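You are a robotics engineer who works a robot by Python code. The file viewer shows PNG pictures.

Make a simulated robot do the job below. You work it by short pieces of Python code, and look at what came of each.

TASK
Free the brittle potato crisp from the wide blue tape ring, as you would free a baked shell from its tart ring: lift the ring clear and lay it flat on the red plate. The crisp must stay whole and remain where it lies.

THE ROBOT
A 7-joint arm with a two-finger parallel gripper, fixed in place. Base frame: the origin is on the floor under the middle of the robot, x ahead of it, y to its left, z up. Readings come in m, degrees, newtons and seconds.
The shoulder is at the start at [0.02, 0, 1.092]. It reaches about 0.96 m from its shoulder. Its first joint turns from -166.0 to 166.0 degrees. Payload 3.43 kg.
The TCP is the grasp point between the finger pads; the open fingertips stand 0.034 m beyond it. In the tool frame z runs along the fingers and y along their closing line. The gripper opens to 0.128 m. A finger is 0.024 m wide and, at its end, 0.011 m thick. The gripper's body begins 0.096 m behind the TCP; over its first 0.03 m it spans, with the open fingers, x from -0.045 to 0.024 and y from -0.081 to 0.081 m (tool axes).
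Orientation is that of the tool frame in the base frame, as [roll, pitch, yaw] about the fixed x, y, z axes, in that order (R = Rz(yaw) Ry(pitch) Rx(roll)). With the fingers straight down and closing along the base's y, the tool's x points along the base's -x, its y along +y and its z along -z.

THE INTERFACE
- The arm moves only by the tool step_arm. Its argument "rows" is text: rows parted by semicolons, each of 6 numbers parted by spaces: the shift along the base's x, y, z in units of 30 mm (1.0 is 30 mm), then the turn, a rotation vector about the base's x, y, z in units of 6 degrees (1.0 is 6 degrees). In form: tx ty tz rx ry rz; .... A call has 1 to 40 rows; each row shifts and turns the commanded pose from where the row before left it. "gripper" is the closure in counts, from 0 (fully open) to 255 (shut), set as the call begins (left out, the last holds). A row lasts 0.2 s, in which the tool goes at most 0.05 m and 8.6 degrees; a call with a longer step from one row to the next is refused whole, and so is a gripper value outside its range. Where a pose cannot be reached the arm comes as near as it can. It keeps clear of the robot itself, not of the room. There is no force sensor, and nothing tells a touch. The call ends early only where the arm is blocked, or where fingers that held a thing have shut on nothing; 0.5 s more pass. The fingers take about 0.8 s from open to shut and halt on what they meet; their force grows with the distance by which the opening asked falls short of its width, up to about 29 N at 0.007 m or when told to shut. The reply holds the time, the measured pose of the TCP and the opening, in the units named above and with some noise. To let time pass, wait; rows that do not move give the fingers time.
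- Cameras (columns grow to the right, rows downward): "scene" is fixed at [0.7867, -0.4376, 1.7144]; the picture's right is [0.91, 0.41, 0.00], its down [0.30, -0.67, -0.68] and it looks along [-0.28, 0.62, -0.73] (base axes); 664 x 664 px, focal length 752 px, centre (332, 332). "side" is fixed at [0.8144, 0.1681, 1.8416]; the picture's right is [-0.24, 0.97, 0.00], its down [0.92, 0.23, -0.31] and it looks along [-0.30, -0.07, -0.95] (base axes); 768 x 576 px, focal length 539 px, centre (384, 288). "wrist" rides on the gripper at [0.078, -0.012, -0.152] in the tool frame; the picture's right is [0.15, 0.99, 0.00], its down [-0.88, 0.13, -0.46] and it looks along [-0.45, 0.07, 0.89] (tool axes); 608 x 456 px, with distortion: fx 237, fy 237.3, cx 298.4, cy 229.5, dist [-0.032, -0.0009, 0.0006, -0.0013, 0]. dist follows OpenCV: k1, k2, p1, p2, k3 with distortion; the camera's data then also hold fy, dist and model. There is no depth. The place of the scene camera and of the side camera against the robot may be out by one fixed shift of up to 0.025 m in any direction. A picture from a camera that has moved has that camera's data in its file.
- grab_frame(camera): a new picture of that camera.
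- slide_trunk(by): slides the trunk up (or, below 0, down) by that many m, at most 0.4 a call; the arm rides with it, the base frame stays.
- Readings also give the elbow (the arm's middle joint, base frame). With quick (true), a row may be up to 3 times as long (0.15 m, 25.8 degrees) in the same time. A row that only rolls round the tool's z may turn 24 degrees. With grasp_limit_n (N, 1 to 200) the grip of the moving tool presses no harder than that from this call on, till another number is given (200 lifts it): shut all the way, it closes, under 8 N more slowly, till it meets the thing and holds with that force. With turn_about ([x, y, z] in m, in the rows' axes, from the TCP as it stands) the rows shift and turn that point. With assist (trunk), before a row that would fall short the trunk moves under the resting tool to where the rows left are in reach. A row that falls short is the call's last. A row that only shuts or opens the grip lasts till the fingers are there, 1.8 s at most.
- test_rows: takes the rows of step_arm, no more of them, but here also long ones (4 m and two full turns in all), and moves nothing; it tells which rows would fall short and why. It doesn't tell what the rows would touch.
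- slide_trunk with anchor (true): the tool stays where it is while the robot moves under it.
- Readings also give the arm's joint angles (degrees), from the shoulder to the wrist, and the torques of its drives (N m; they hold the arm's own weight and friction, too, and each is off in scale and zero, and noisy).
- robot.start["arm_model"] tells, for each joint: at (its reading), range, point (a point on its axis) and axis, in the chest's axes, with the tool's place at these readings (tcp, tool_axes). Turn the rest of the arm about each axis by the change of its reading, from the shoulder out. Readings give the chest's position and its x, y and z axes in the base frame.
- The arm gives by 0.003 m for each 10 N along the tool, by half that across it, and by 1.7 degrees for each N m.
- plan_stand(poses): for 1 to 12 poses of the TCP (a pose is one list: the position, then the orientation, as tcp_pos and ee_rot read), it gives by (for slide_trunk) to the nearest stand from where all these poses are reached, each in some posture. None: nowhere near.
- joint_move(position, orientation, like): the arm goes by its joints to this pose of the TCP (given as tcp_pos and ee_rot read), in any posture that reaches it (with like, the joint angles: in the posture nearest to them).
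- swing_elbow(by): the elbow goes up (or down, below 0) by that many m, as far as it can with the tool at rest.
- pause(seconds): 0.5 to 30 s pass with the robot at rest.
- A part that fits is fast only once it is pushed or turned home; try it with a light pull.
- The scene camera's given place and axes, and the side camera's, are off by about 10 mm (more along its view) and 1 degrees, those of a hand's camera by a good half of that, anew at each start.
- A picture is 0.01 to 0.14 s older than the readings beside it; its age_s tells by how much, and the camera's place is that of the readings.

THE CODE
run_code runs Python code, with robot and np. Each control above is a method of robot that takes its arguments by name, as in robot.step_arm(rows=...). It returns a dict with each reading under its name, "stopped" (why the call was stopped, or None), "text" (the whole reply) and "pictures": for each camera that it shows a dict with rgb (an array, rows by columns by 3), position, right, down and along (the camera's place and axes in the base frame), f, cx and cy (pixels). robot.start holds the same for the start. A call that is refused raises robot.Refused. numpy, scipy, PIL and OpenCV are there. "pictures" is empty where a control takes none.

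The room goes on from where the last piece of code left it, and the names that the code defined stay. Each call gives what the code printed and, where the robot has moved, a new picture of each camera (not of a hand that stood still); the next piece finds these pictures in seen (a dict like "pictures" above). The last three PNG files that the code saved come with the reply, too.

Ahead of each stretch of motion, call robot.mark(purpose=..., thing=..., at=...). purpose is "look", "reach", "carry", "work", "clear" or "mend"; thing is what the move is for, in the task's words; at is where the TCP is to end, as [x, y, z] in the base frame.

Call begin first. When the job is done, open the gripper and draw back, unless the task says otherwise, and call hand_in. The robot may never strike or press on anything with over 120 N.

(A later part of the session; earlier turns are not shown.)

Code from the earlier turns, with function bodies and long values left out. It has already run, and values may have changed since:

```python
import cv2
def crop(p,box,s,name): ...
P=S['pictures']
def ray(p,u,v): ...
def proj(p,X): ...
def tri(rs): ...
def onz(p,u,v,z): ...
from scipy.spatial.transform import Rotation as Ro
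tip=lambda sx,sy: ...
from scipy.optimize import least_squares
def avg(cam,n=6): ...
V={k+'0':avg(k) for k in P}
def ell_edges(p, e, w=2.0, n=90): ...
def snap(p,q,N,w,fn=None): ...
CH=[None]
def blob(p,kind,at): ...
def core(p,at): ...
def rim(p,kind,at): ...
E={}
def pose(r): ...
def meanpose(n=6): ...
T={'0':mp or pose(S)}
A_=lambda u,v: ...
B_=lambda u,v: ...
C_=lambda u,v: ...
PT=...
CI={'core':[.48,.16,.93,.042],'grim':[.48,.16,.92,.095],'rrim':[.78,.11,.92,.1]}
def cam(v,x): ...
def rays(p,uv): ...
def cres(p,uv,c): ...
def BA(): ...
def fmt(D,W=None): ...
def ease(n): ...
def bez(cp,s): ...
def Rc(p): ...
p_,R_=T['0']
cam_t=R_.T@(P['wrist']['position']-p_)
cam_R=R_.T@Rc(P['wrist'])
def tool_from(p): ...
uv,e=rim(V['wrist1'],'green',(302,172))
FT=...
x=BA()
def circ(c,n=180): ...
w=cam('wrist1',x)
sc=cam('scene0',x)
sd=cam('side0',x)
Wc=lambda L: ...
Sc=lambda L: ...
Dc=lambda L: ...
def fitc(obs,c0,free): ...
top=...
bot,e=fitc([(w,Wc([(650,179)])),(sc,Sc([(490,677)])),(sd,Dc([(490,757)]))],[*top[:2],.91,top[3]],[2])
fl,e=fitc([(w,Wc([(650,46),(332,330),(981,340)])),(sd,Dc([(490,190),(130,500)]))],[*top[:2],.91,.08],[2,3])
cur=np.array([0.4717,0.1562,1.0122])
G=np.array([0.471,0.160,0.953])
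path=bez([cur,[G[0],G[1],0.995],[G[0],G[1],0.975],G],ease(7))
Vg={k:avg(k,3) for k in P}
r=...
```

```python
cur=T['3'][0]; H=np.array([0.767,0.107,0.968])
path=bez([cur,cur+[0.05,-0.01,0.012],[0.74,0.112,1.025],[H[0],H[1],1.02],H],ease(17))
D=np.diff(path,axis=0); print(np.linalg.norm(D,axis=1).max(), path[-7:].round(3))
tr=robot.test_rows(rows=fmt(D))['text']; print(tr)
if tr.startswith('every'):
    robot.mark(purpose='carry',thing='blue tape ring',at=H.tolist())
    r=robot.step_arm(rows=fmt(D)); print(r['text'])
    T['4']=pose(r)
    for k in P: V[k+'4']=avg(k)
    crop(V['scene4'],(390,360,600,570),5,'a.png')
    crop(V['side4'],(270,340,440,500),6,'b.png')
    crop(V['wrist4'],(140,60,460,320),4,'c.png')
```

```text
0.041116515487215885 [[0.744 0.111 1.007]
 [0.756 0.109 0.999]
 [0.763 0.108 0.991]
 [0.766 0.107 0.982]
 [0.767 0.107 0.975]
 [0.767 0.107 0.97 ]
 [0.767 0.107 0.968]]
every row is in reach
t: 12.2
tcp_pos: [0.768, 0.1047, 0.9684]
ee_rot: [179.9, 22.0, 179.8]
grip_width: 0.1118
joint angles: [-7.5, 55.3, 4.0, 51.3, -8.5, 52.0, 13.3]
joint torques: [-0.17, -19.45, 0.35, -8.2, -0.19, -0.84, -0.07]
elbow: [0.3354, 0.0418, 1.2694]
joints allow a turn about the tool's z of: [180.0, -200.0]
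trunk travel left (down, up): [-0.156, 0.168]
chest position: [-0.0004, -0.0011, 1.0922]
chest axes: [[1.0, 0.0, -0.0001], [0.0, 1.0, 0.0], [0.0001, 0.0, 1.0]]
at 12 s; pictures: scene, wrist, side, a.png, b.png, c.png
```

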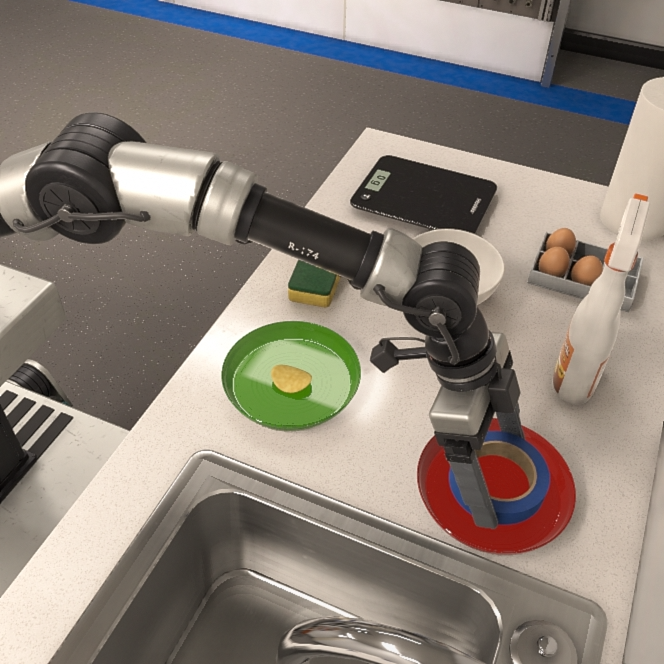

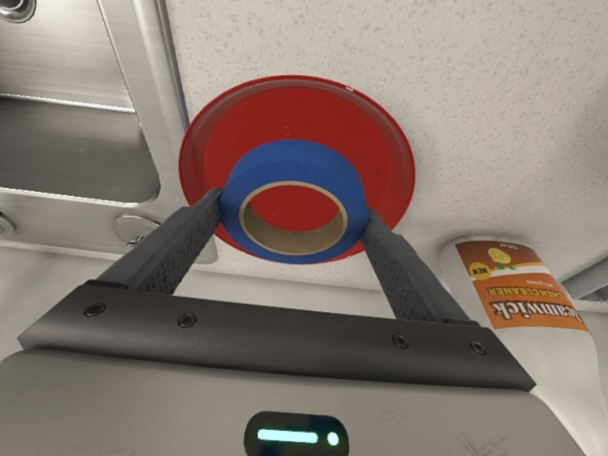

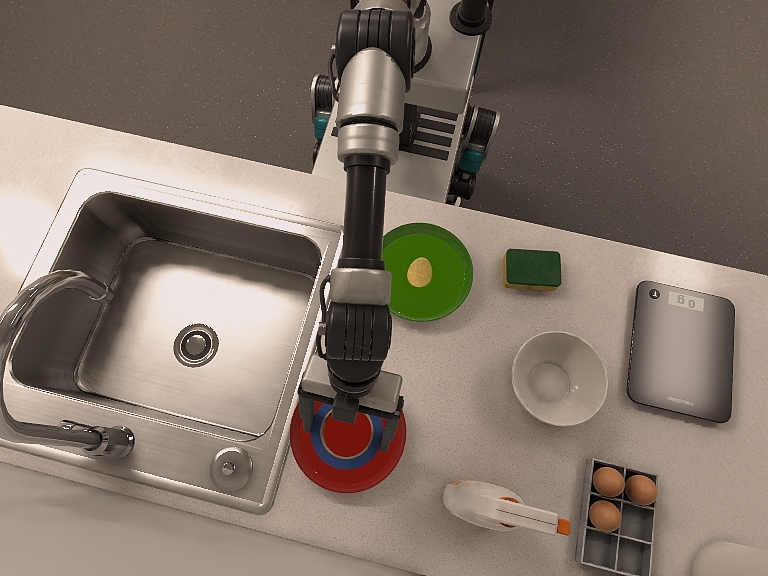

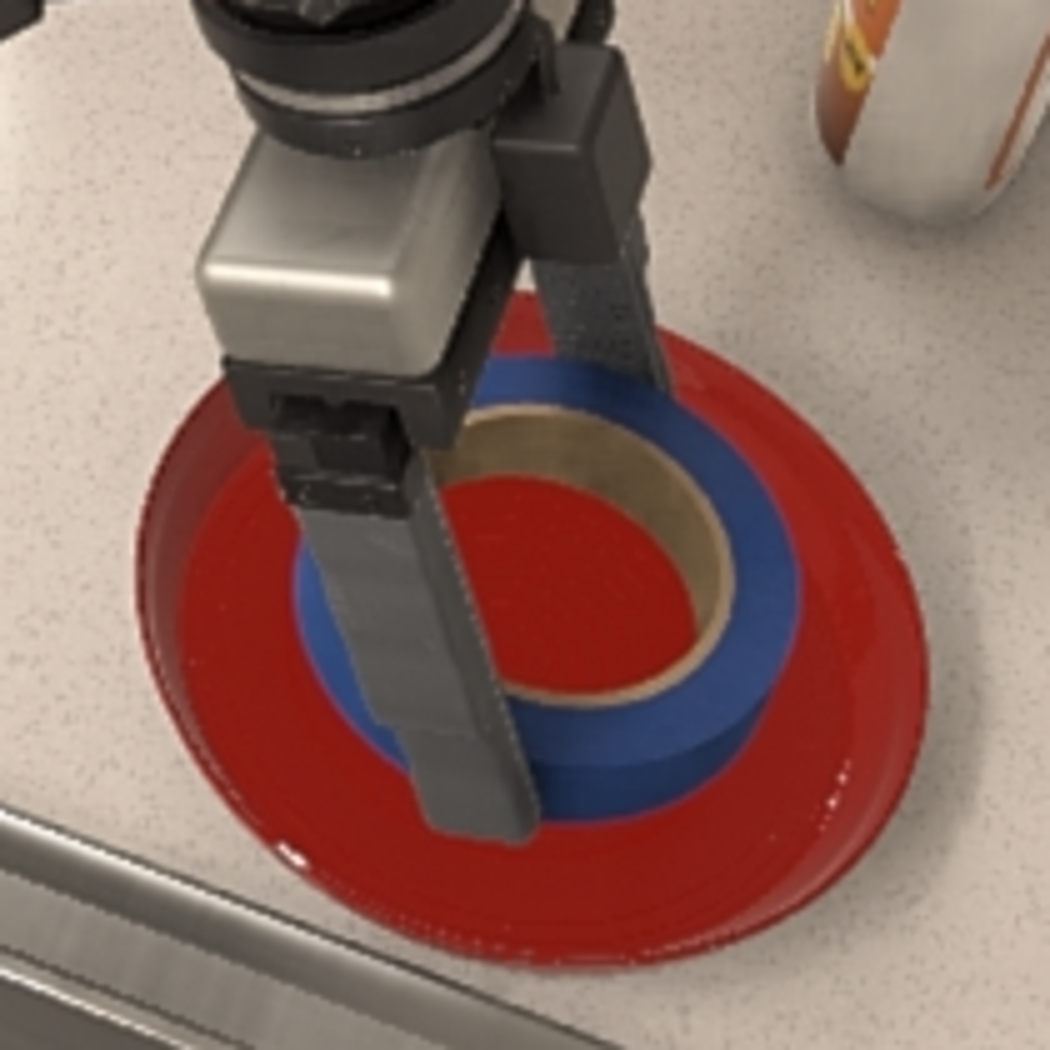

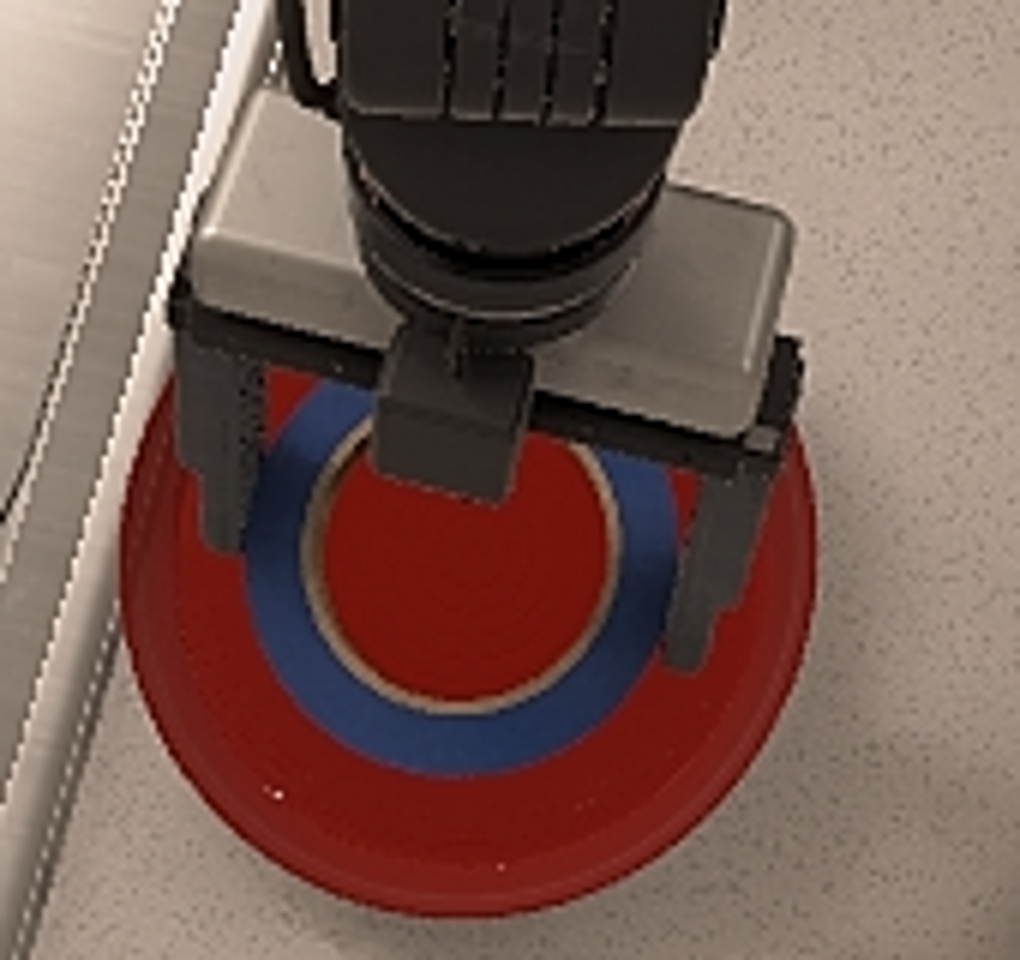

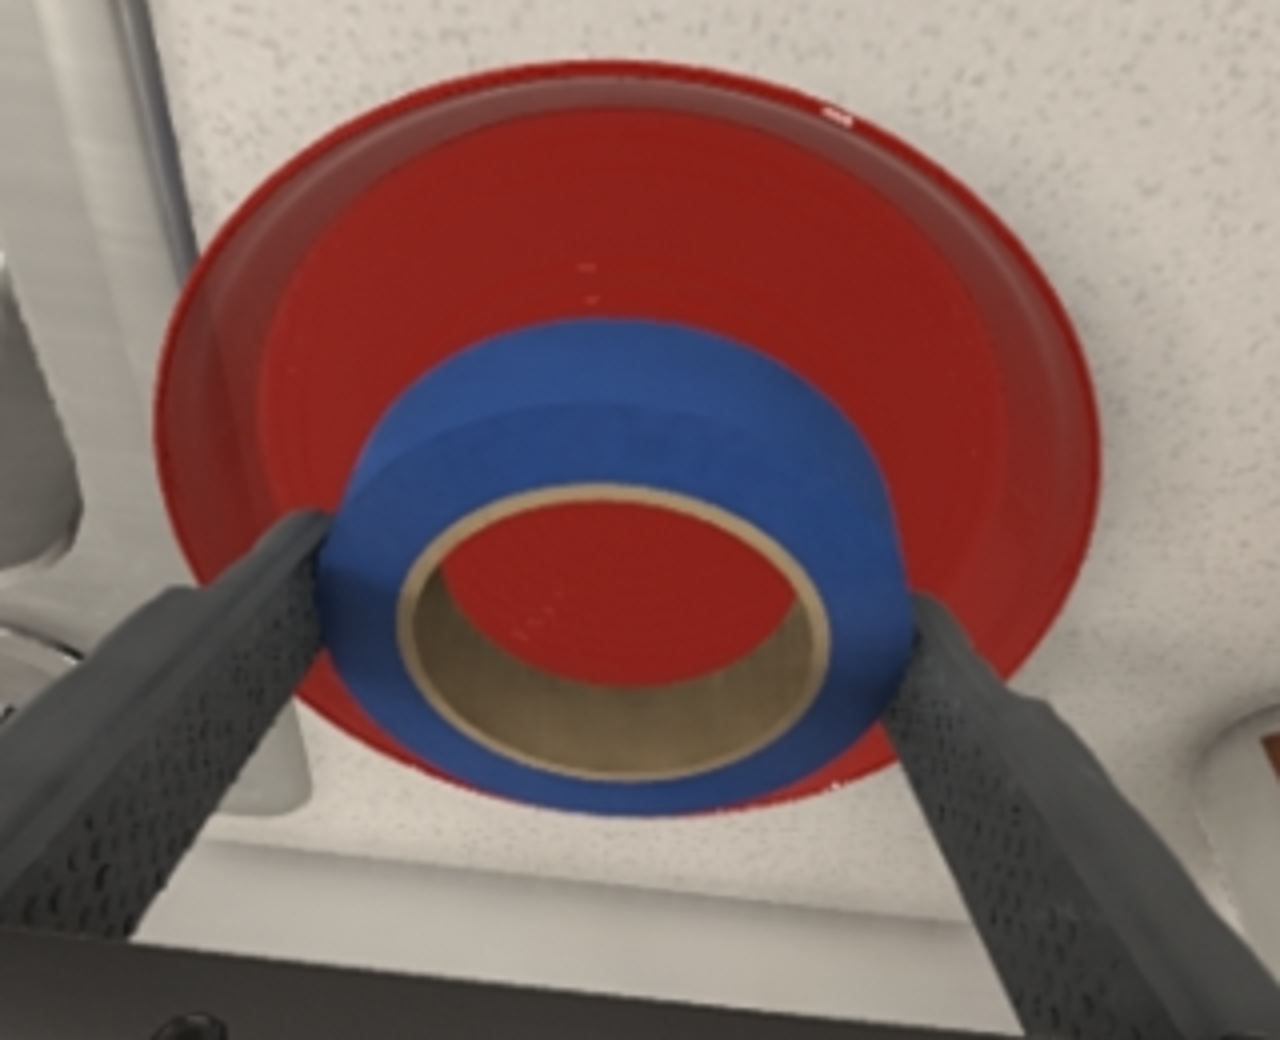

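```python
def rimfit(v,c0,vmax):
    p=cam(v,x); q=proj(p,circ(c0)); N=np.roll(q,1,0)-np.roll(q,-1,0); N=np.c_[N[:,1],-N[:,0]]; N/=np.linalg.norm(N,axis=1)[:,None]
    N*=np.sign(((q-q.mean(0))*N).sum(1))[:,None]; k=q[:,1]<vmax+0.14*(q[:,0]-300)
    CH[0]=np.array([.3,.6,.1]); uv=snap(p,q[k],N[k],6)
    c,e=fitc([(p,uv)],c0,[0,1,2]); t=tool_from(V[v])[0]; print(v,c,e.std().round(2),'tcp',t.round(4),'rel',(c[:3]-t).round(4))
rimfit('wrist2',[.4806,.16,.931,.093],205); rimfit('wrist4',[.775,.107,.931,.093],210)
```

```text
wrist2 [0.4814 0.1598 0.9306 0.093 ] 0.42 tcp [0.4719 0.159  0.9513] rel [ 0.0095  0.0008 -0.0207]
wrist4 [0.7743 0.106  0.9322 0.093 ] 0.36 tcp [0.7665 0.106  0.9699] rel [ 0.0078  0.     -0.0377]
at 12 s; pictures: none, as the robot has not moved
```

```python
cur=T['4'][0]; L=cur+[-0.0005,0,-0.0172]
robot.mark(purpose='carry',thing='blue tape ring',at=L.tolist())
r=robot.step_arm(rows=fmt(np.diff(bez([cur,L],ease(5)),axis=0))); print(r['text'])
T['5']=pose(r)
for k in P: V[k+'5']=avg(k)
rimfit('wrist5',[.775,.107,.931,.093],205)
for v in ('wrist4','wrist5'): print(core(V[v],(293,218))[1])
crop(V['wrist5'],(140,60,460,320),4,'c.png')
```

```text
t: 13.5
tcp_pos: [0.7663, 0.1068, 0.9513]
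ee_rot: [179.9, 22.0, 179.7]
grip_width: 0.1118
joint angles: [-7.6, 55.9, 3.8, 53.1, -8.6, 49.5, 13.6]
joint torques: [0.65, -19.43, 0.35, -7.6, -0.12, -0.54, -0.11]
elbow: [0.3344, 0.0428, 1.2656]
joints allow a turn about the tool's z of: [180.0, -200.0]
trunk travel left (down, up): [-0.156, 0.168]
chest position: [-0.0005, -0.0011, 1.0923]
chest axes: [[1.0, 0.0, 0.0001], [0.0, 1.0, 0.0], [-0.0001, 0.0, 1.0]]
wrist5 [0.7741 0.1054 0.9318 0.093 ] 0.23 tcp [0.7653 0.1061 0.9524] rel [ 0.0088 -0.0007 -0.0206]
((293.3476867675781, 218.20071411132812), (74.16362762451172, 108.76239013671875), 95.22502899169922)
((293.357421875, 218.19509887695312), (74.1993637084961, 108.78591918945312), 95.25033569335938)
at 14 s; pictures: scene, wrist, side, c.png
```

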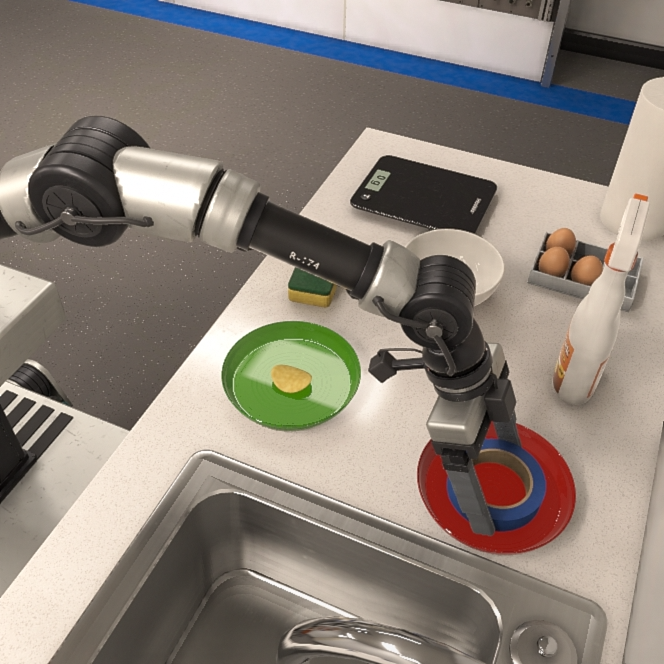

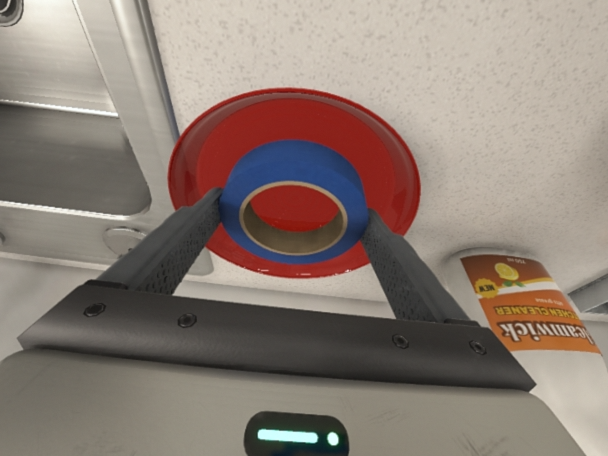

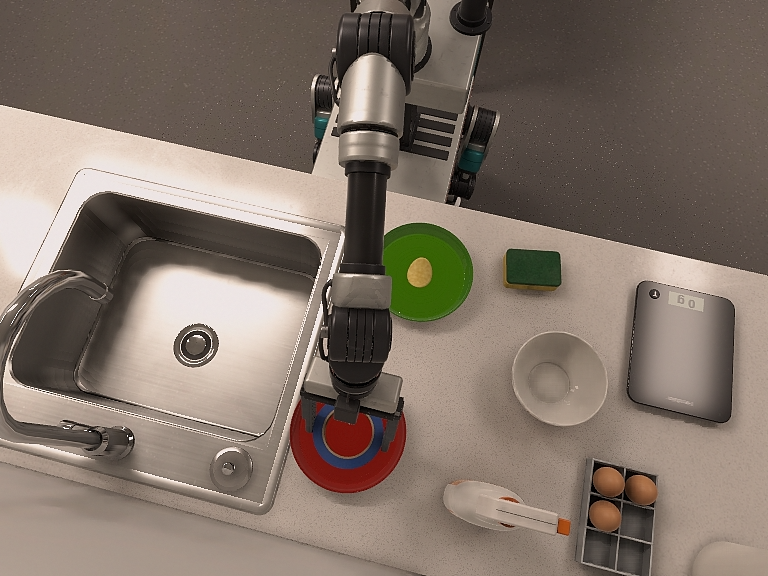

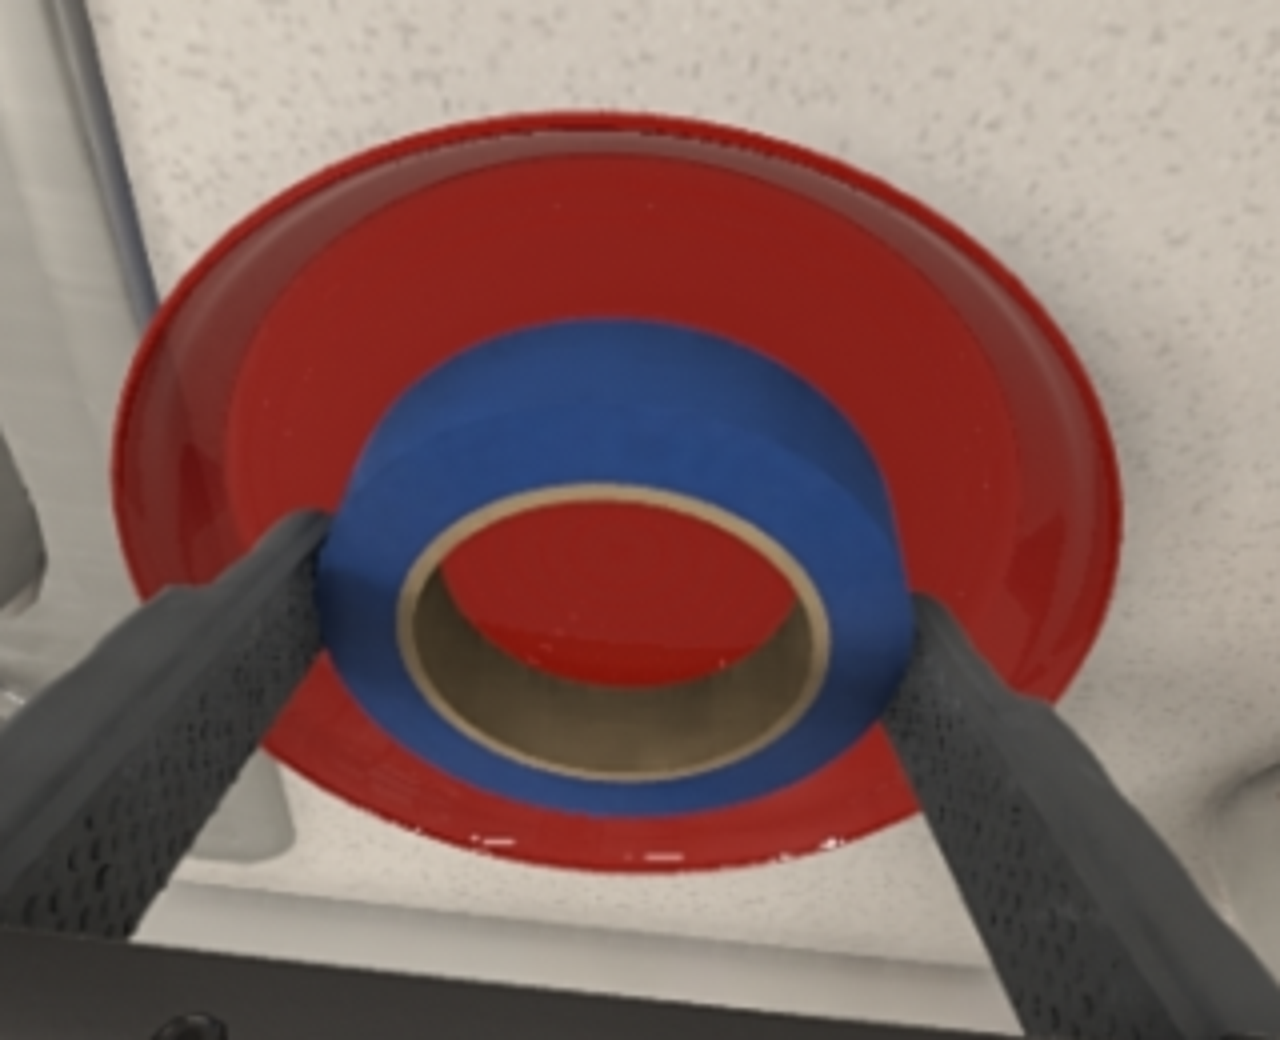

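```python
cur=T['5'][0]; Z=cur+[-0.09,0,0.16]
D=np.diff(bez([cur,cur+[-0.005,0,0.09],Z],ease(9)),axis=0)
rows=fmt(np.r_[np.zeros((3,3)),D])
tr=robot.test_rows(rows=rows)['text']; print(tr)
if tr.startswith('every'):
    robot.mark(purpose='clear',thing='blue tape ring',at=Z.tolist())
    r=robot.step_arm(rows='0 0 0 0 0 0',gripper=0); print(r['grip_width'],r['stopped'])
    if r['grip_width']>0.122:
        r=robot.step_arm(rows=fmt(D)); print(r['text'])
    for k in P: V[k+'6']=avg(k)
    crop(V['scene6'],(200,300,600,570),3,'a.png')
    crop(V['side6'],(270,200,500,500),4,'b.png')
    obs=[(cam(v,x),core(V[v],at)[0]) for v,at in(('scene6',(497,479)),('side6',(348,433)))]
    c,e=fitc(obs,[.775,.107,.938,.0414],[0,1,2]); print(c,e.std())
    for v in('side0','side6'):
        f=V[v]['flt'][250:295,400:440]; m=((f[...,0]>130)&(f[...,0]-f[...,2]>70)).astype(np.uint8)
        n,l,st,ce=cv2.connectedComponentsWithStats(m); i=1+st[1:,4].argmax(); print(v,st[i],ce[i])
```

```text
every row is in reach
0.1276 None
t: 16.3
tcp_pos: [0.6774, 0.1064, 1.1108]
ee_rot: [179.8, 22.0, 179.7]
grip_width: 0.1276
joint angles: [-8.2, 32.2, 4.2, 69.4, -7.6, 57.0, 14.4]
joint torques: [-0.14, -15.37, 0.45, -8.29, -0.07, -0.5, -0.1]
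elbow: [0.2417, 0.0344, 1.3766]
joints allow a turn about the tool's z of: [180.0, -210.0]
trunk travel left (down, up): [-0.156, 0.168]
chest position: [-0.0005, -0.0011, 1.0922]
chest axes: [[1.0, 0.0, 0.0], [0.0, 1.0, 0.0], [0.0, 0.0, 1.0]]
[0.7757 0.1074 0.942  0.0414] 0.1354416643594003
side0 [  9   8  22  29 512] [20.09570312 22.59375   ]
side6 [  7   7  25  27 407] [20.73955774 18.64864865]
at 16 s; pictures: scene, wrist, side, a.png, b.png
```

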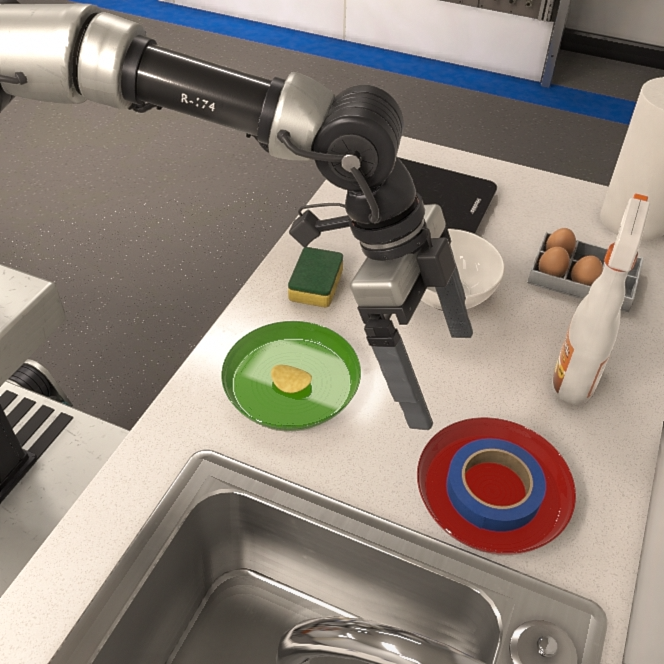

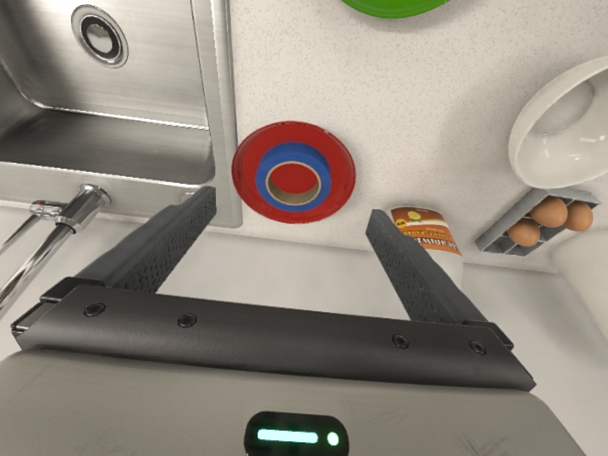

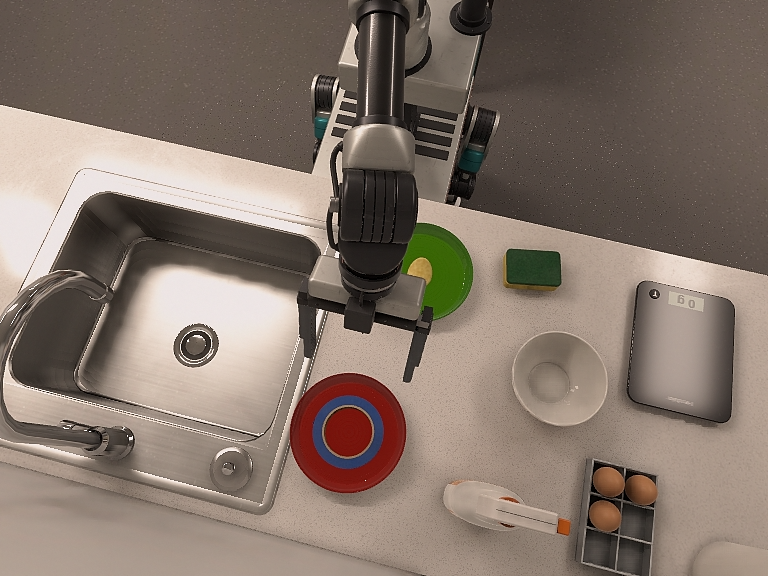

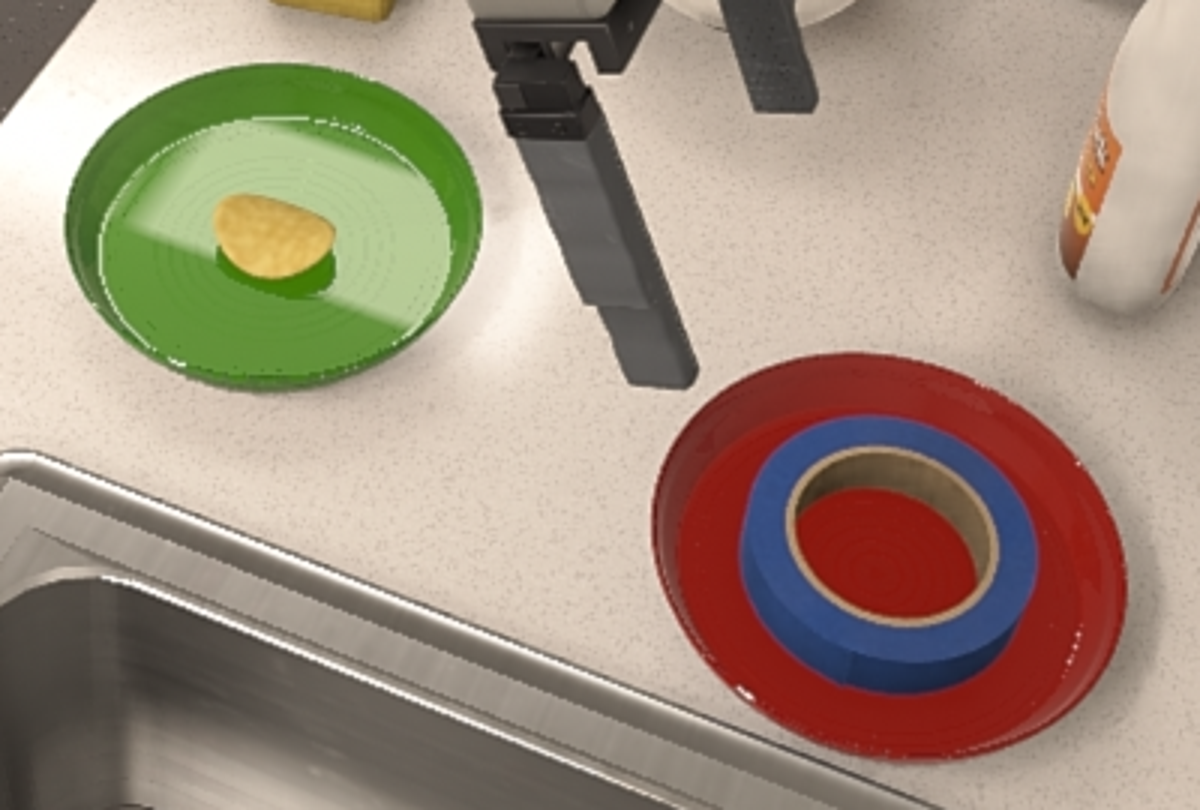

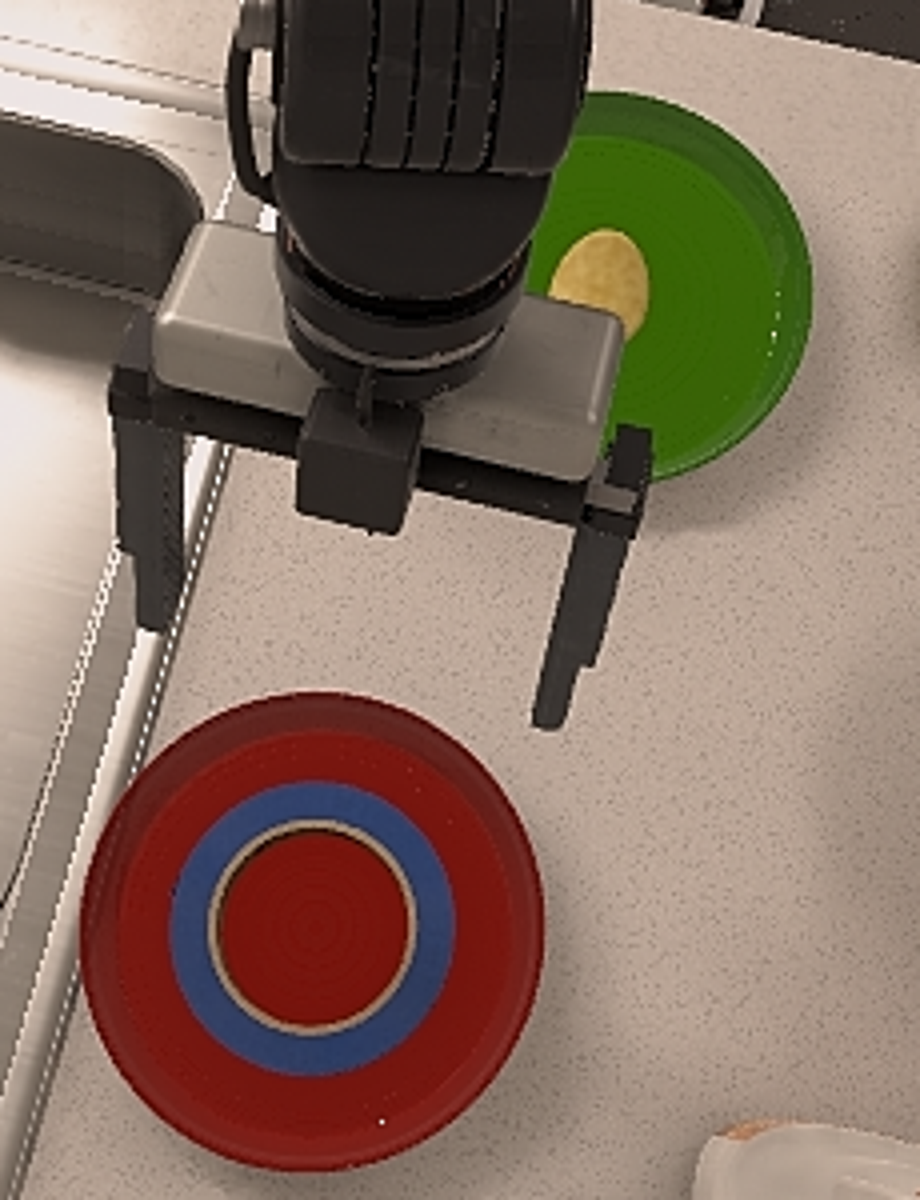

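Request:
hand_in()

```text
Handed in.
```

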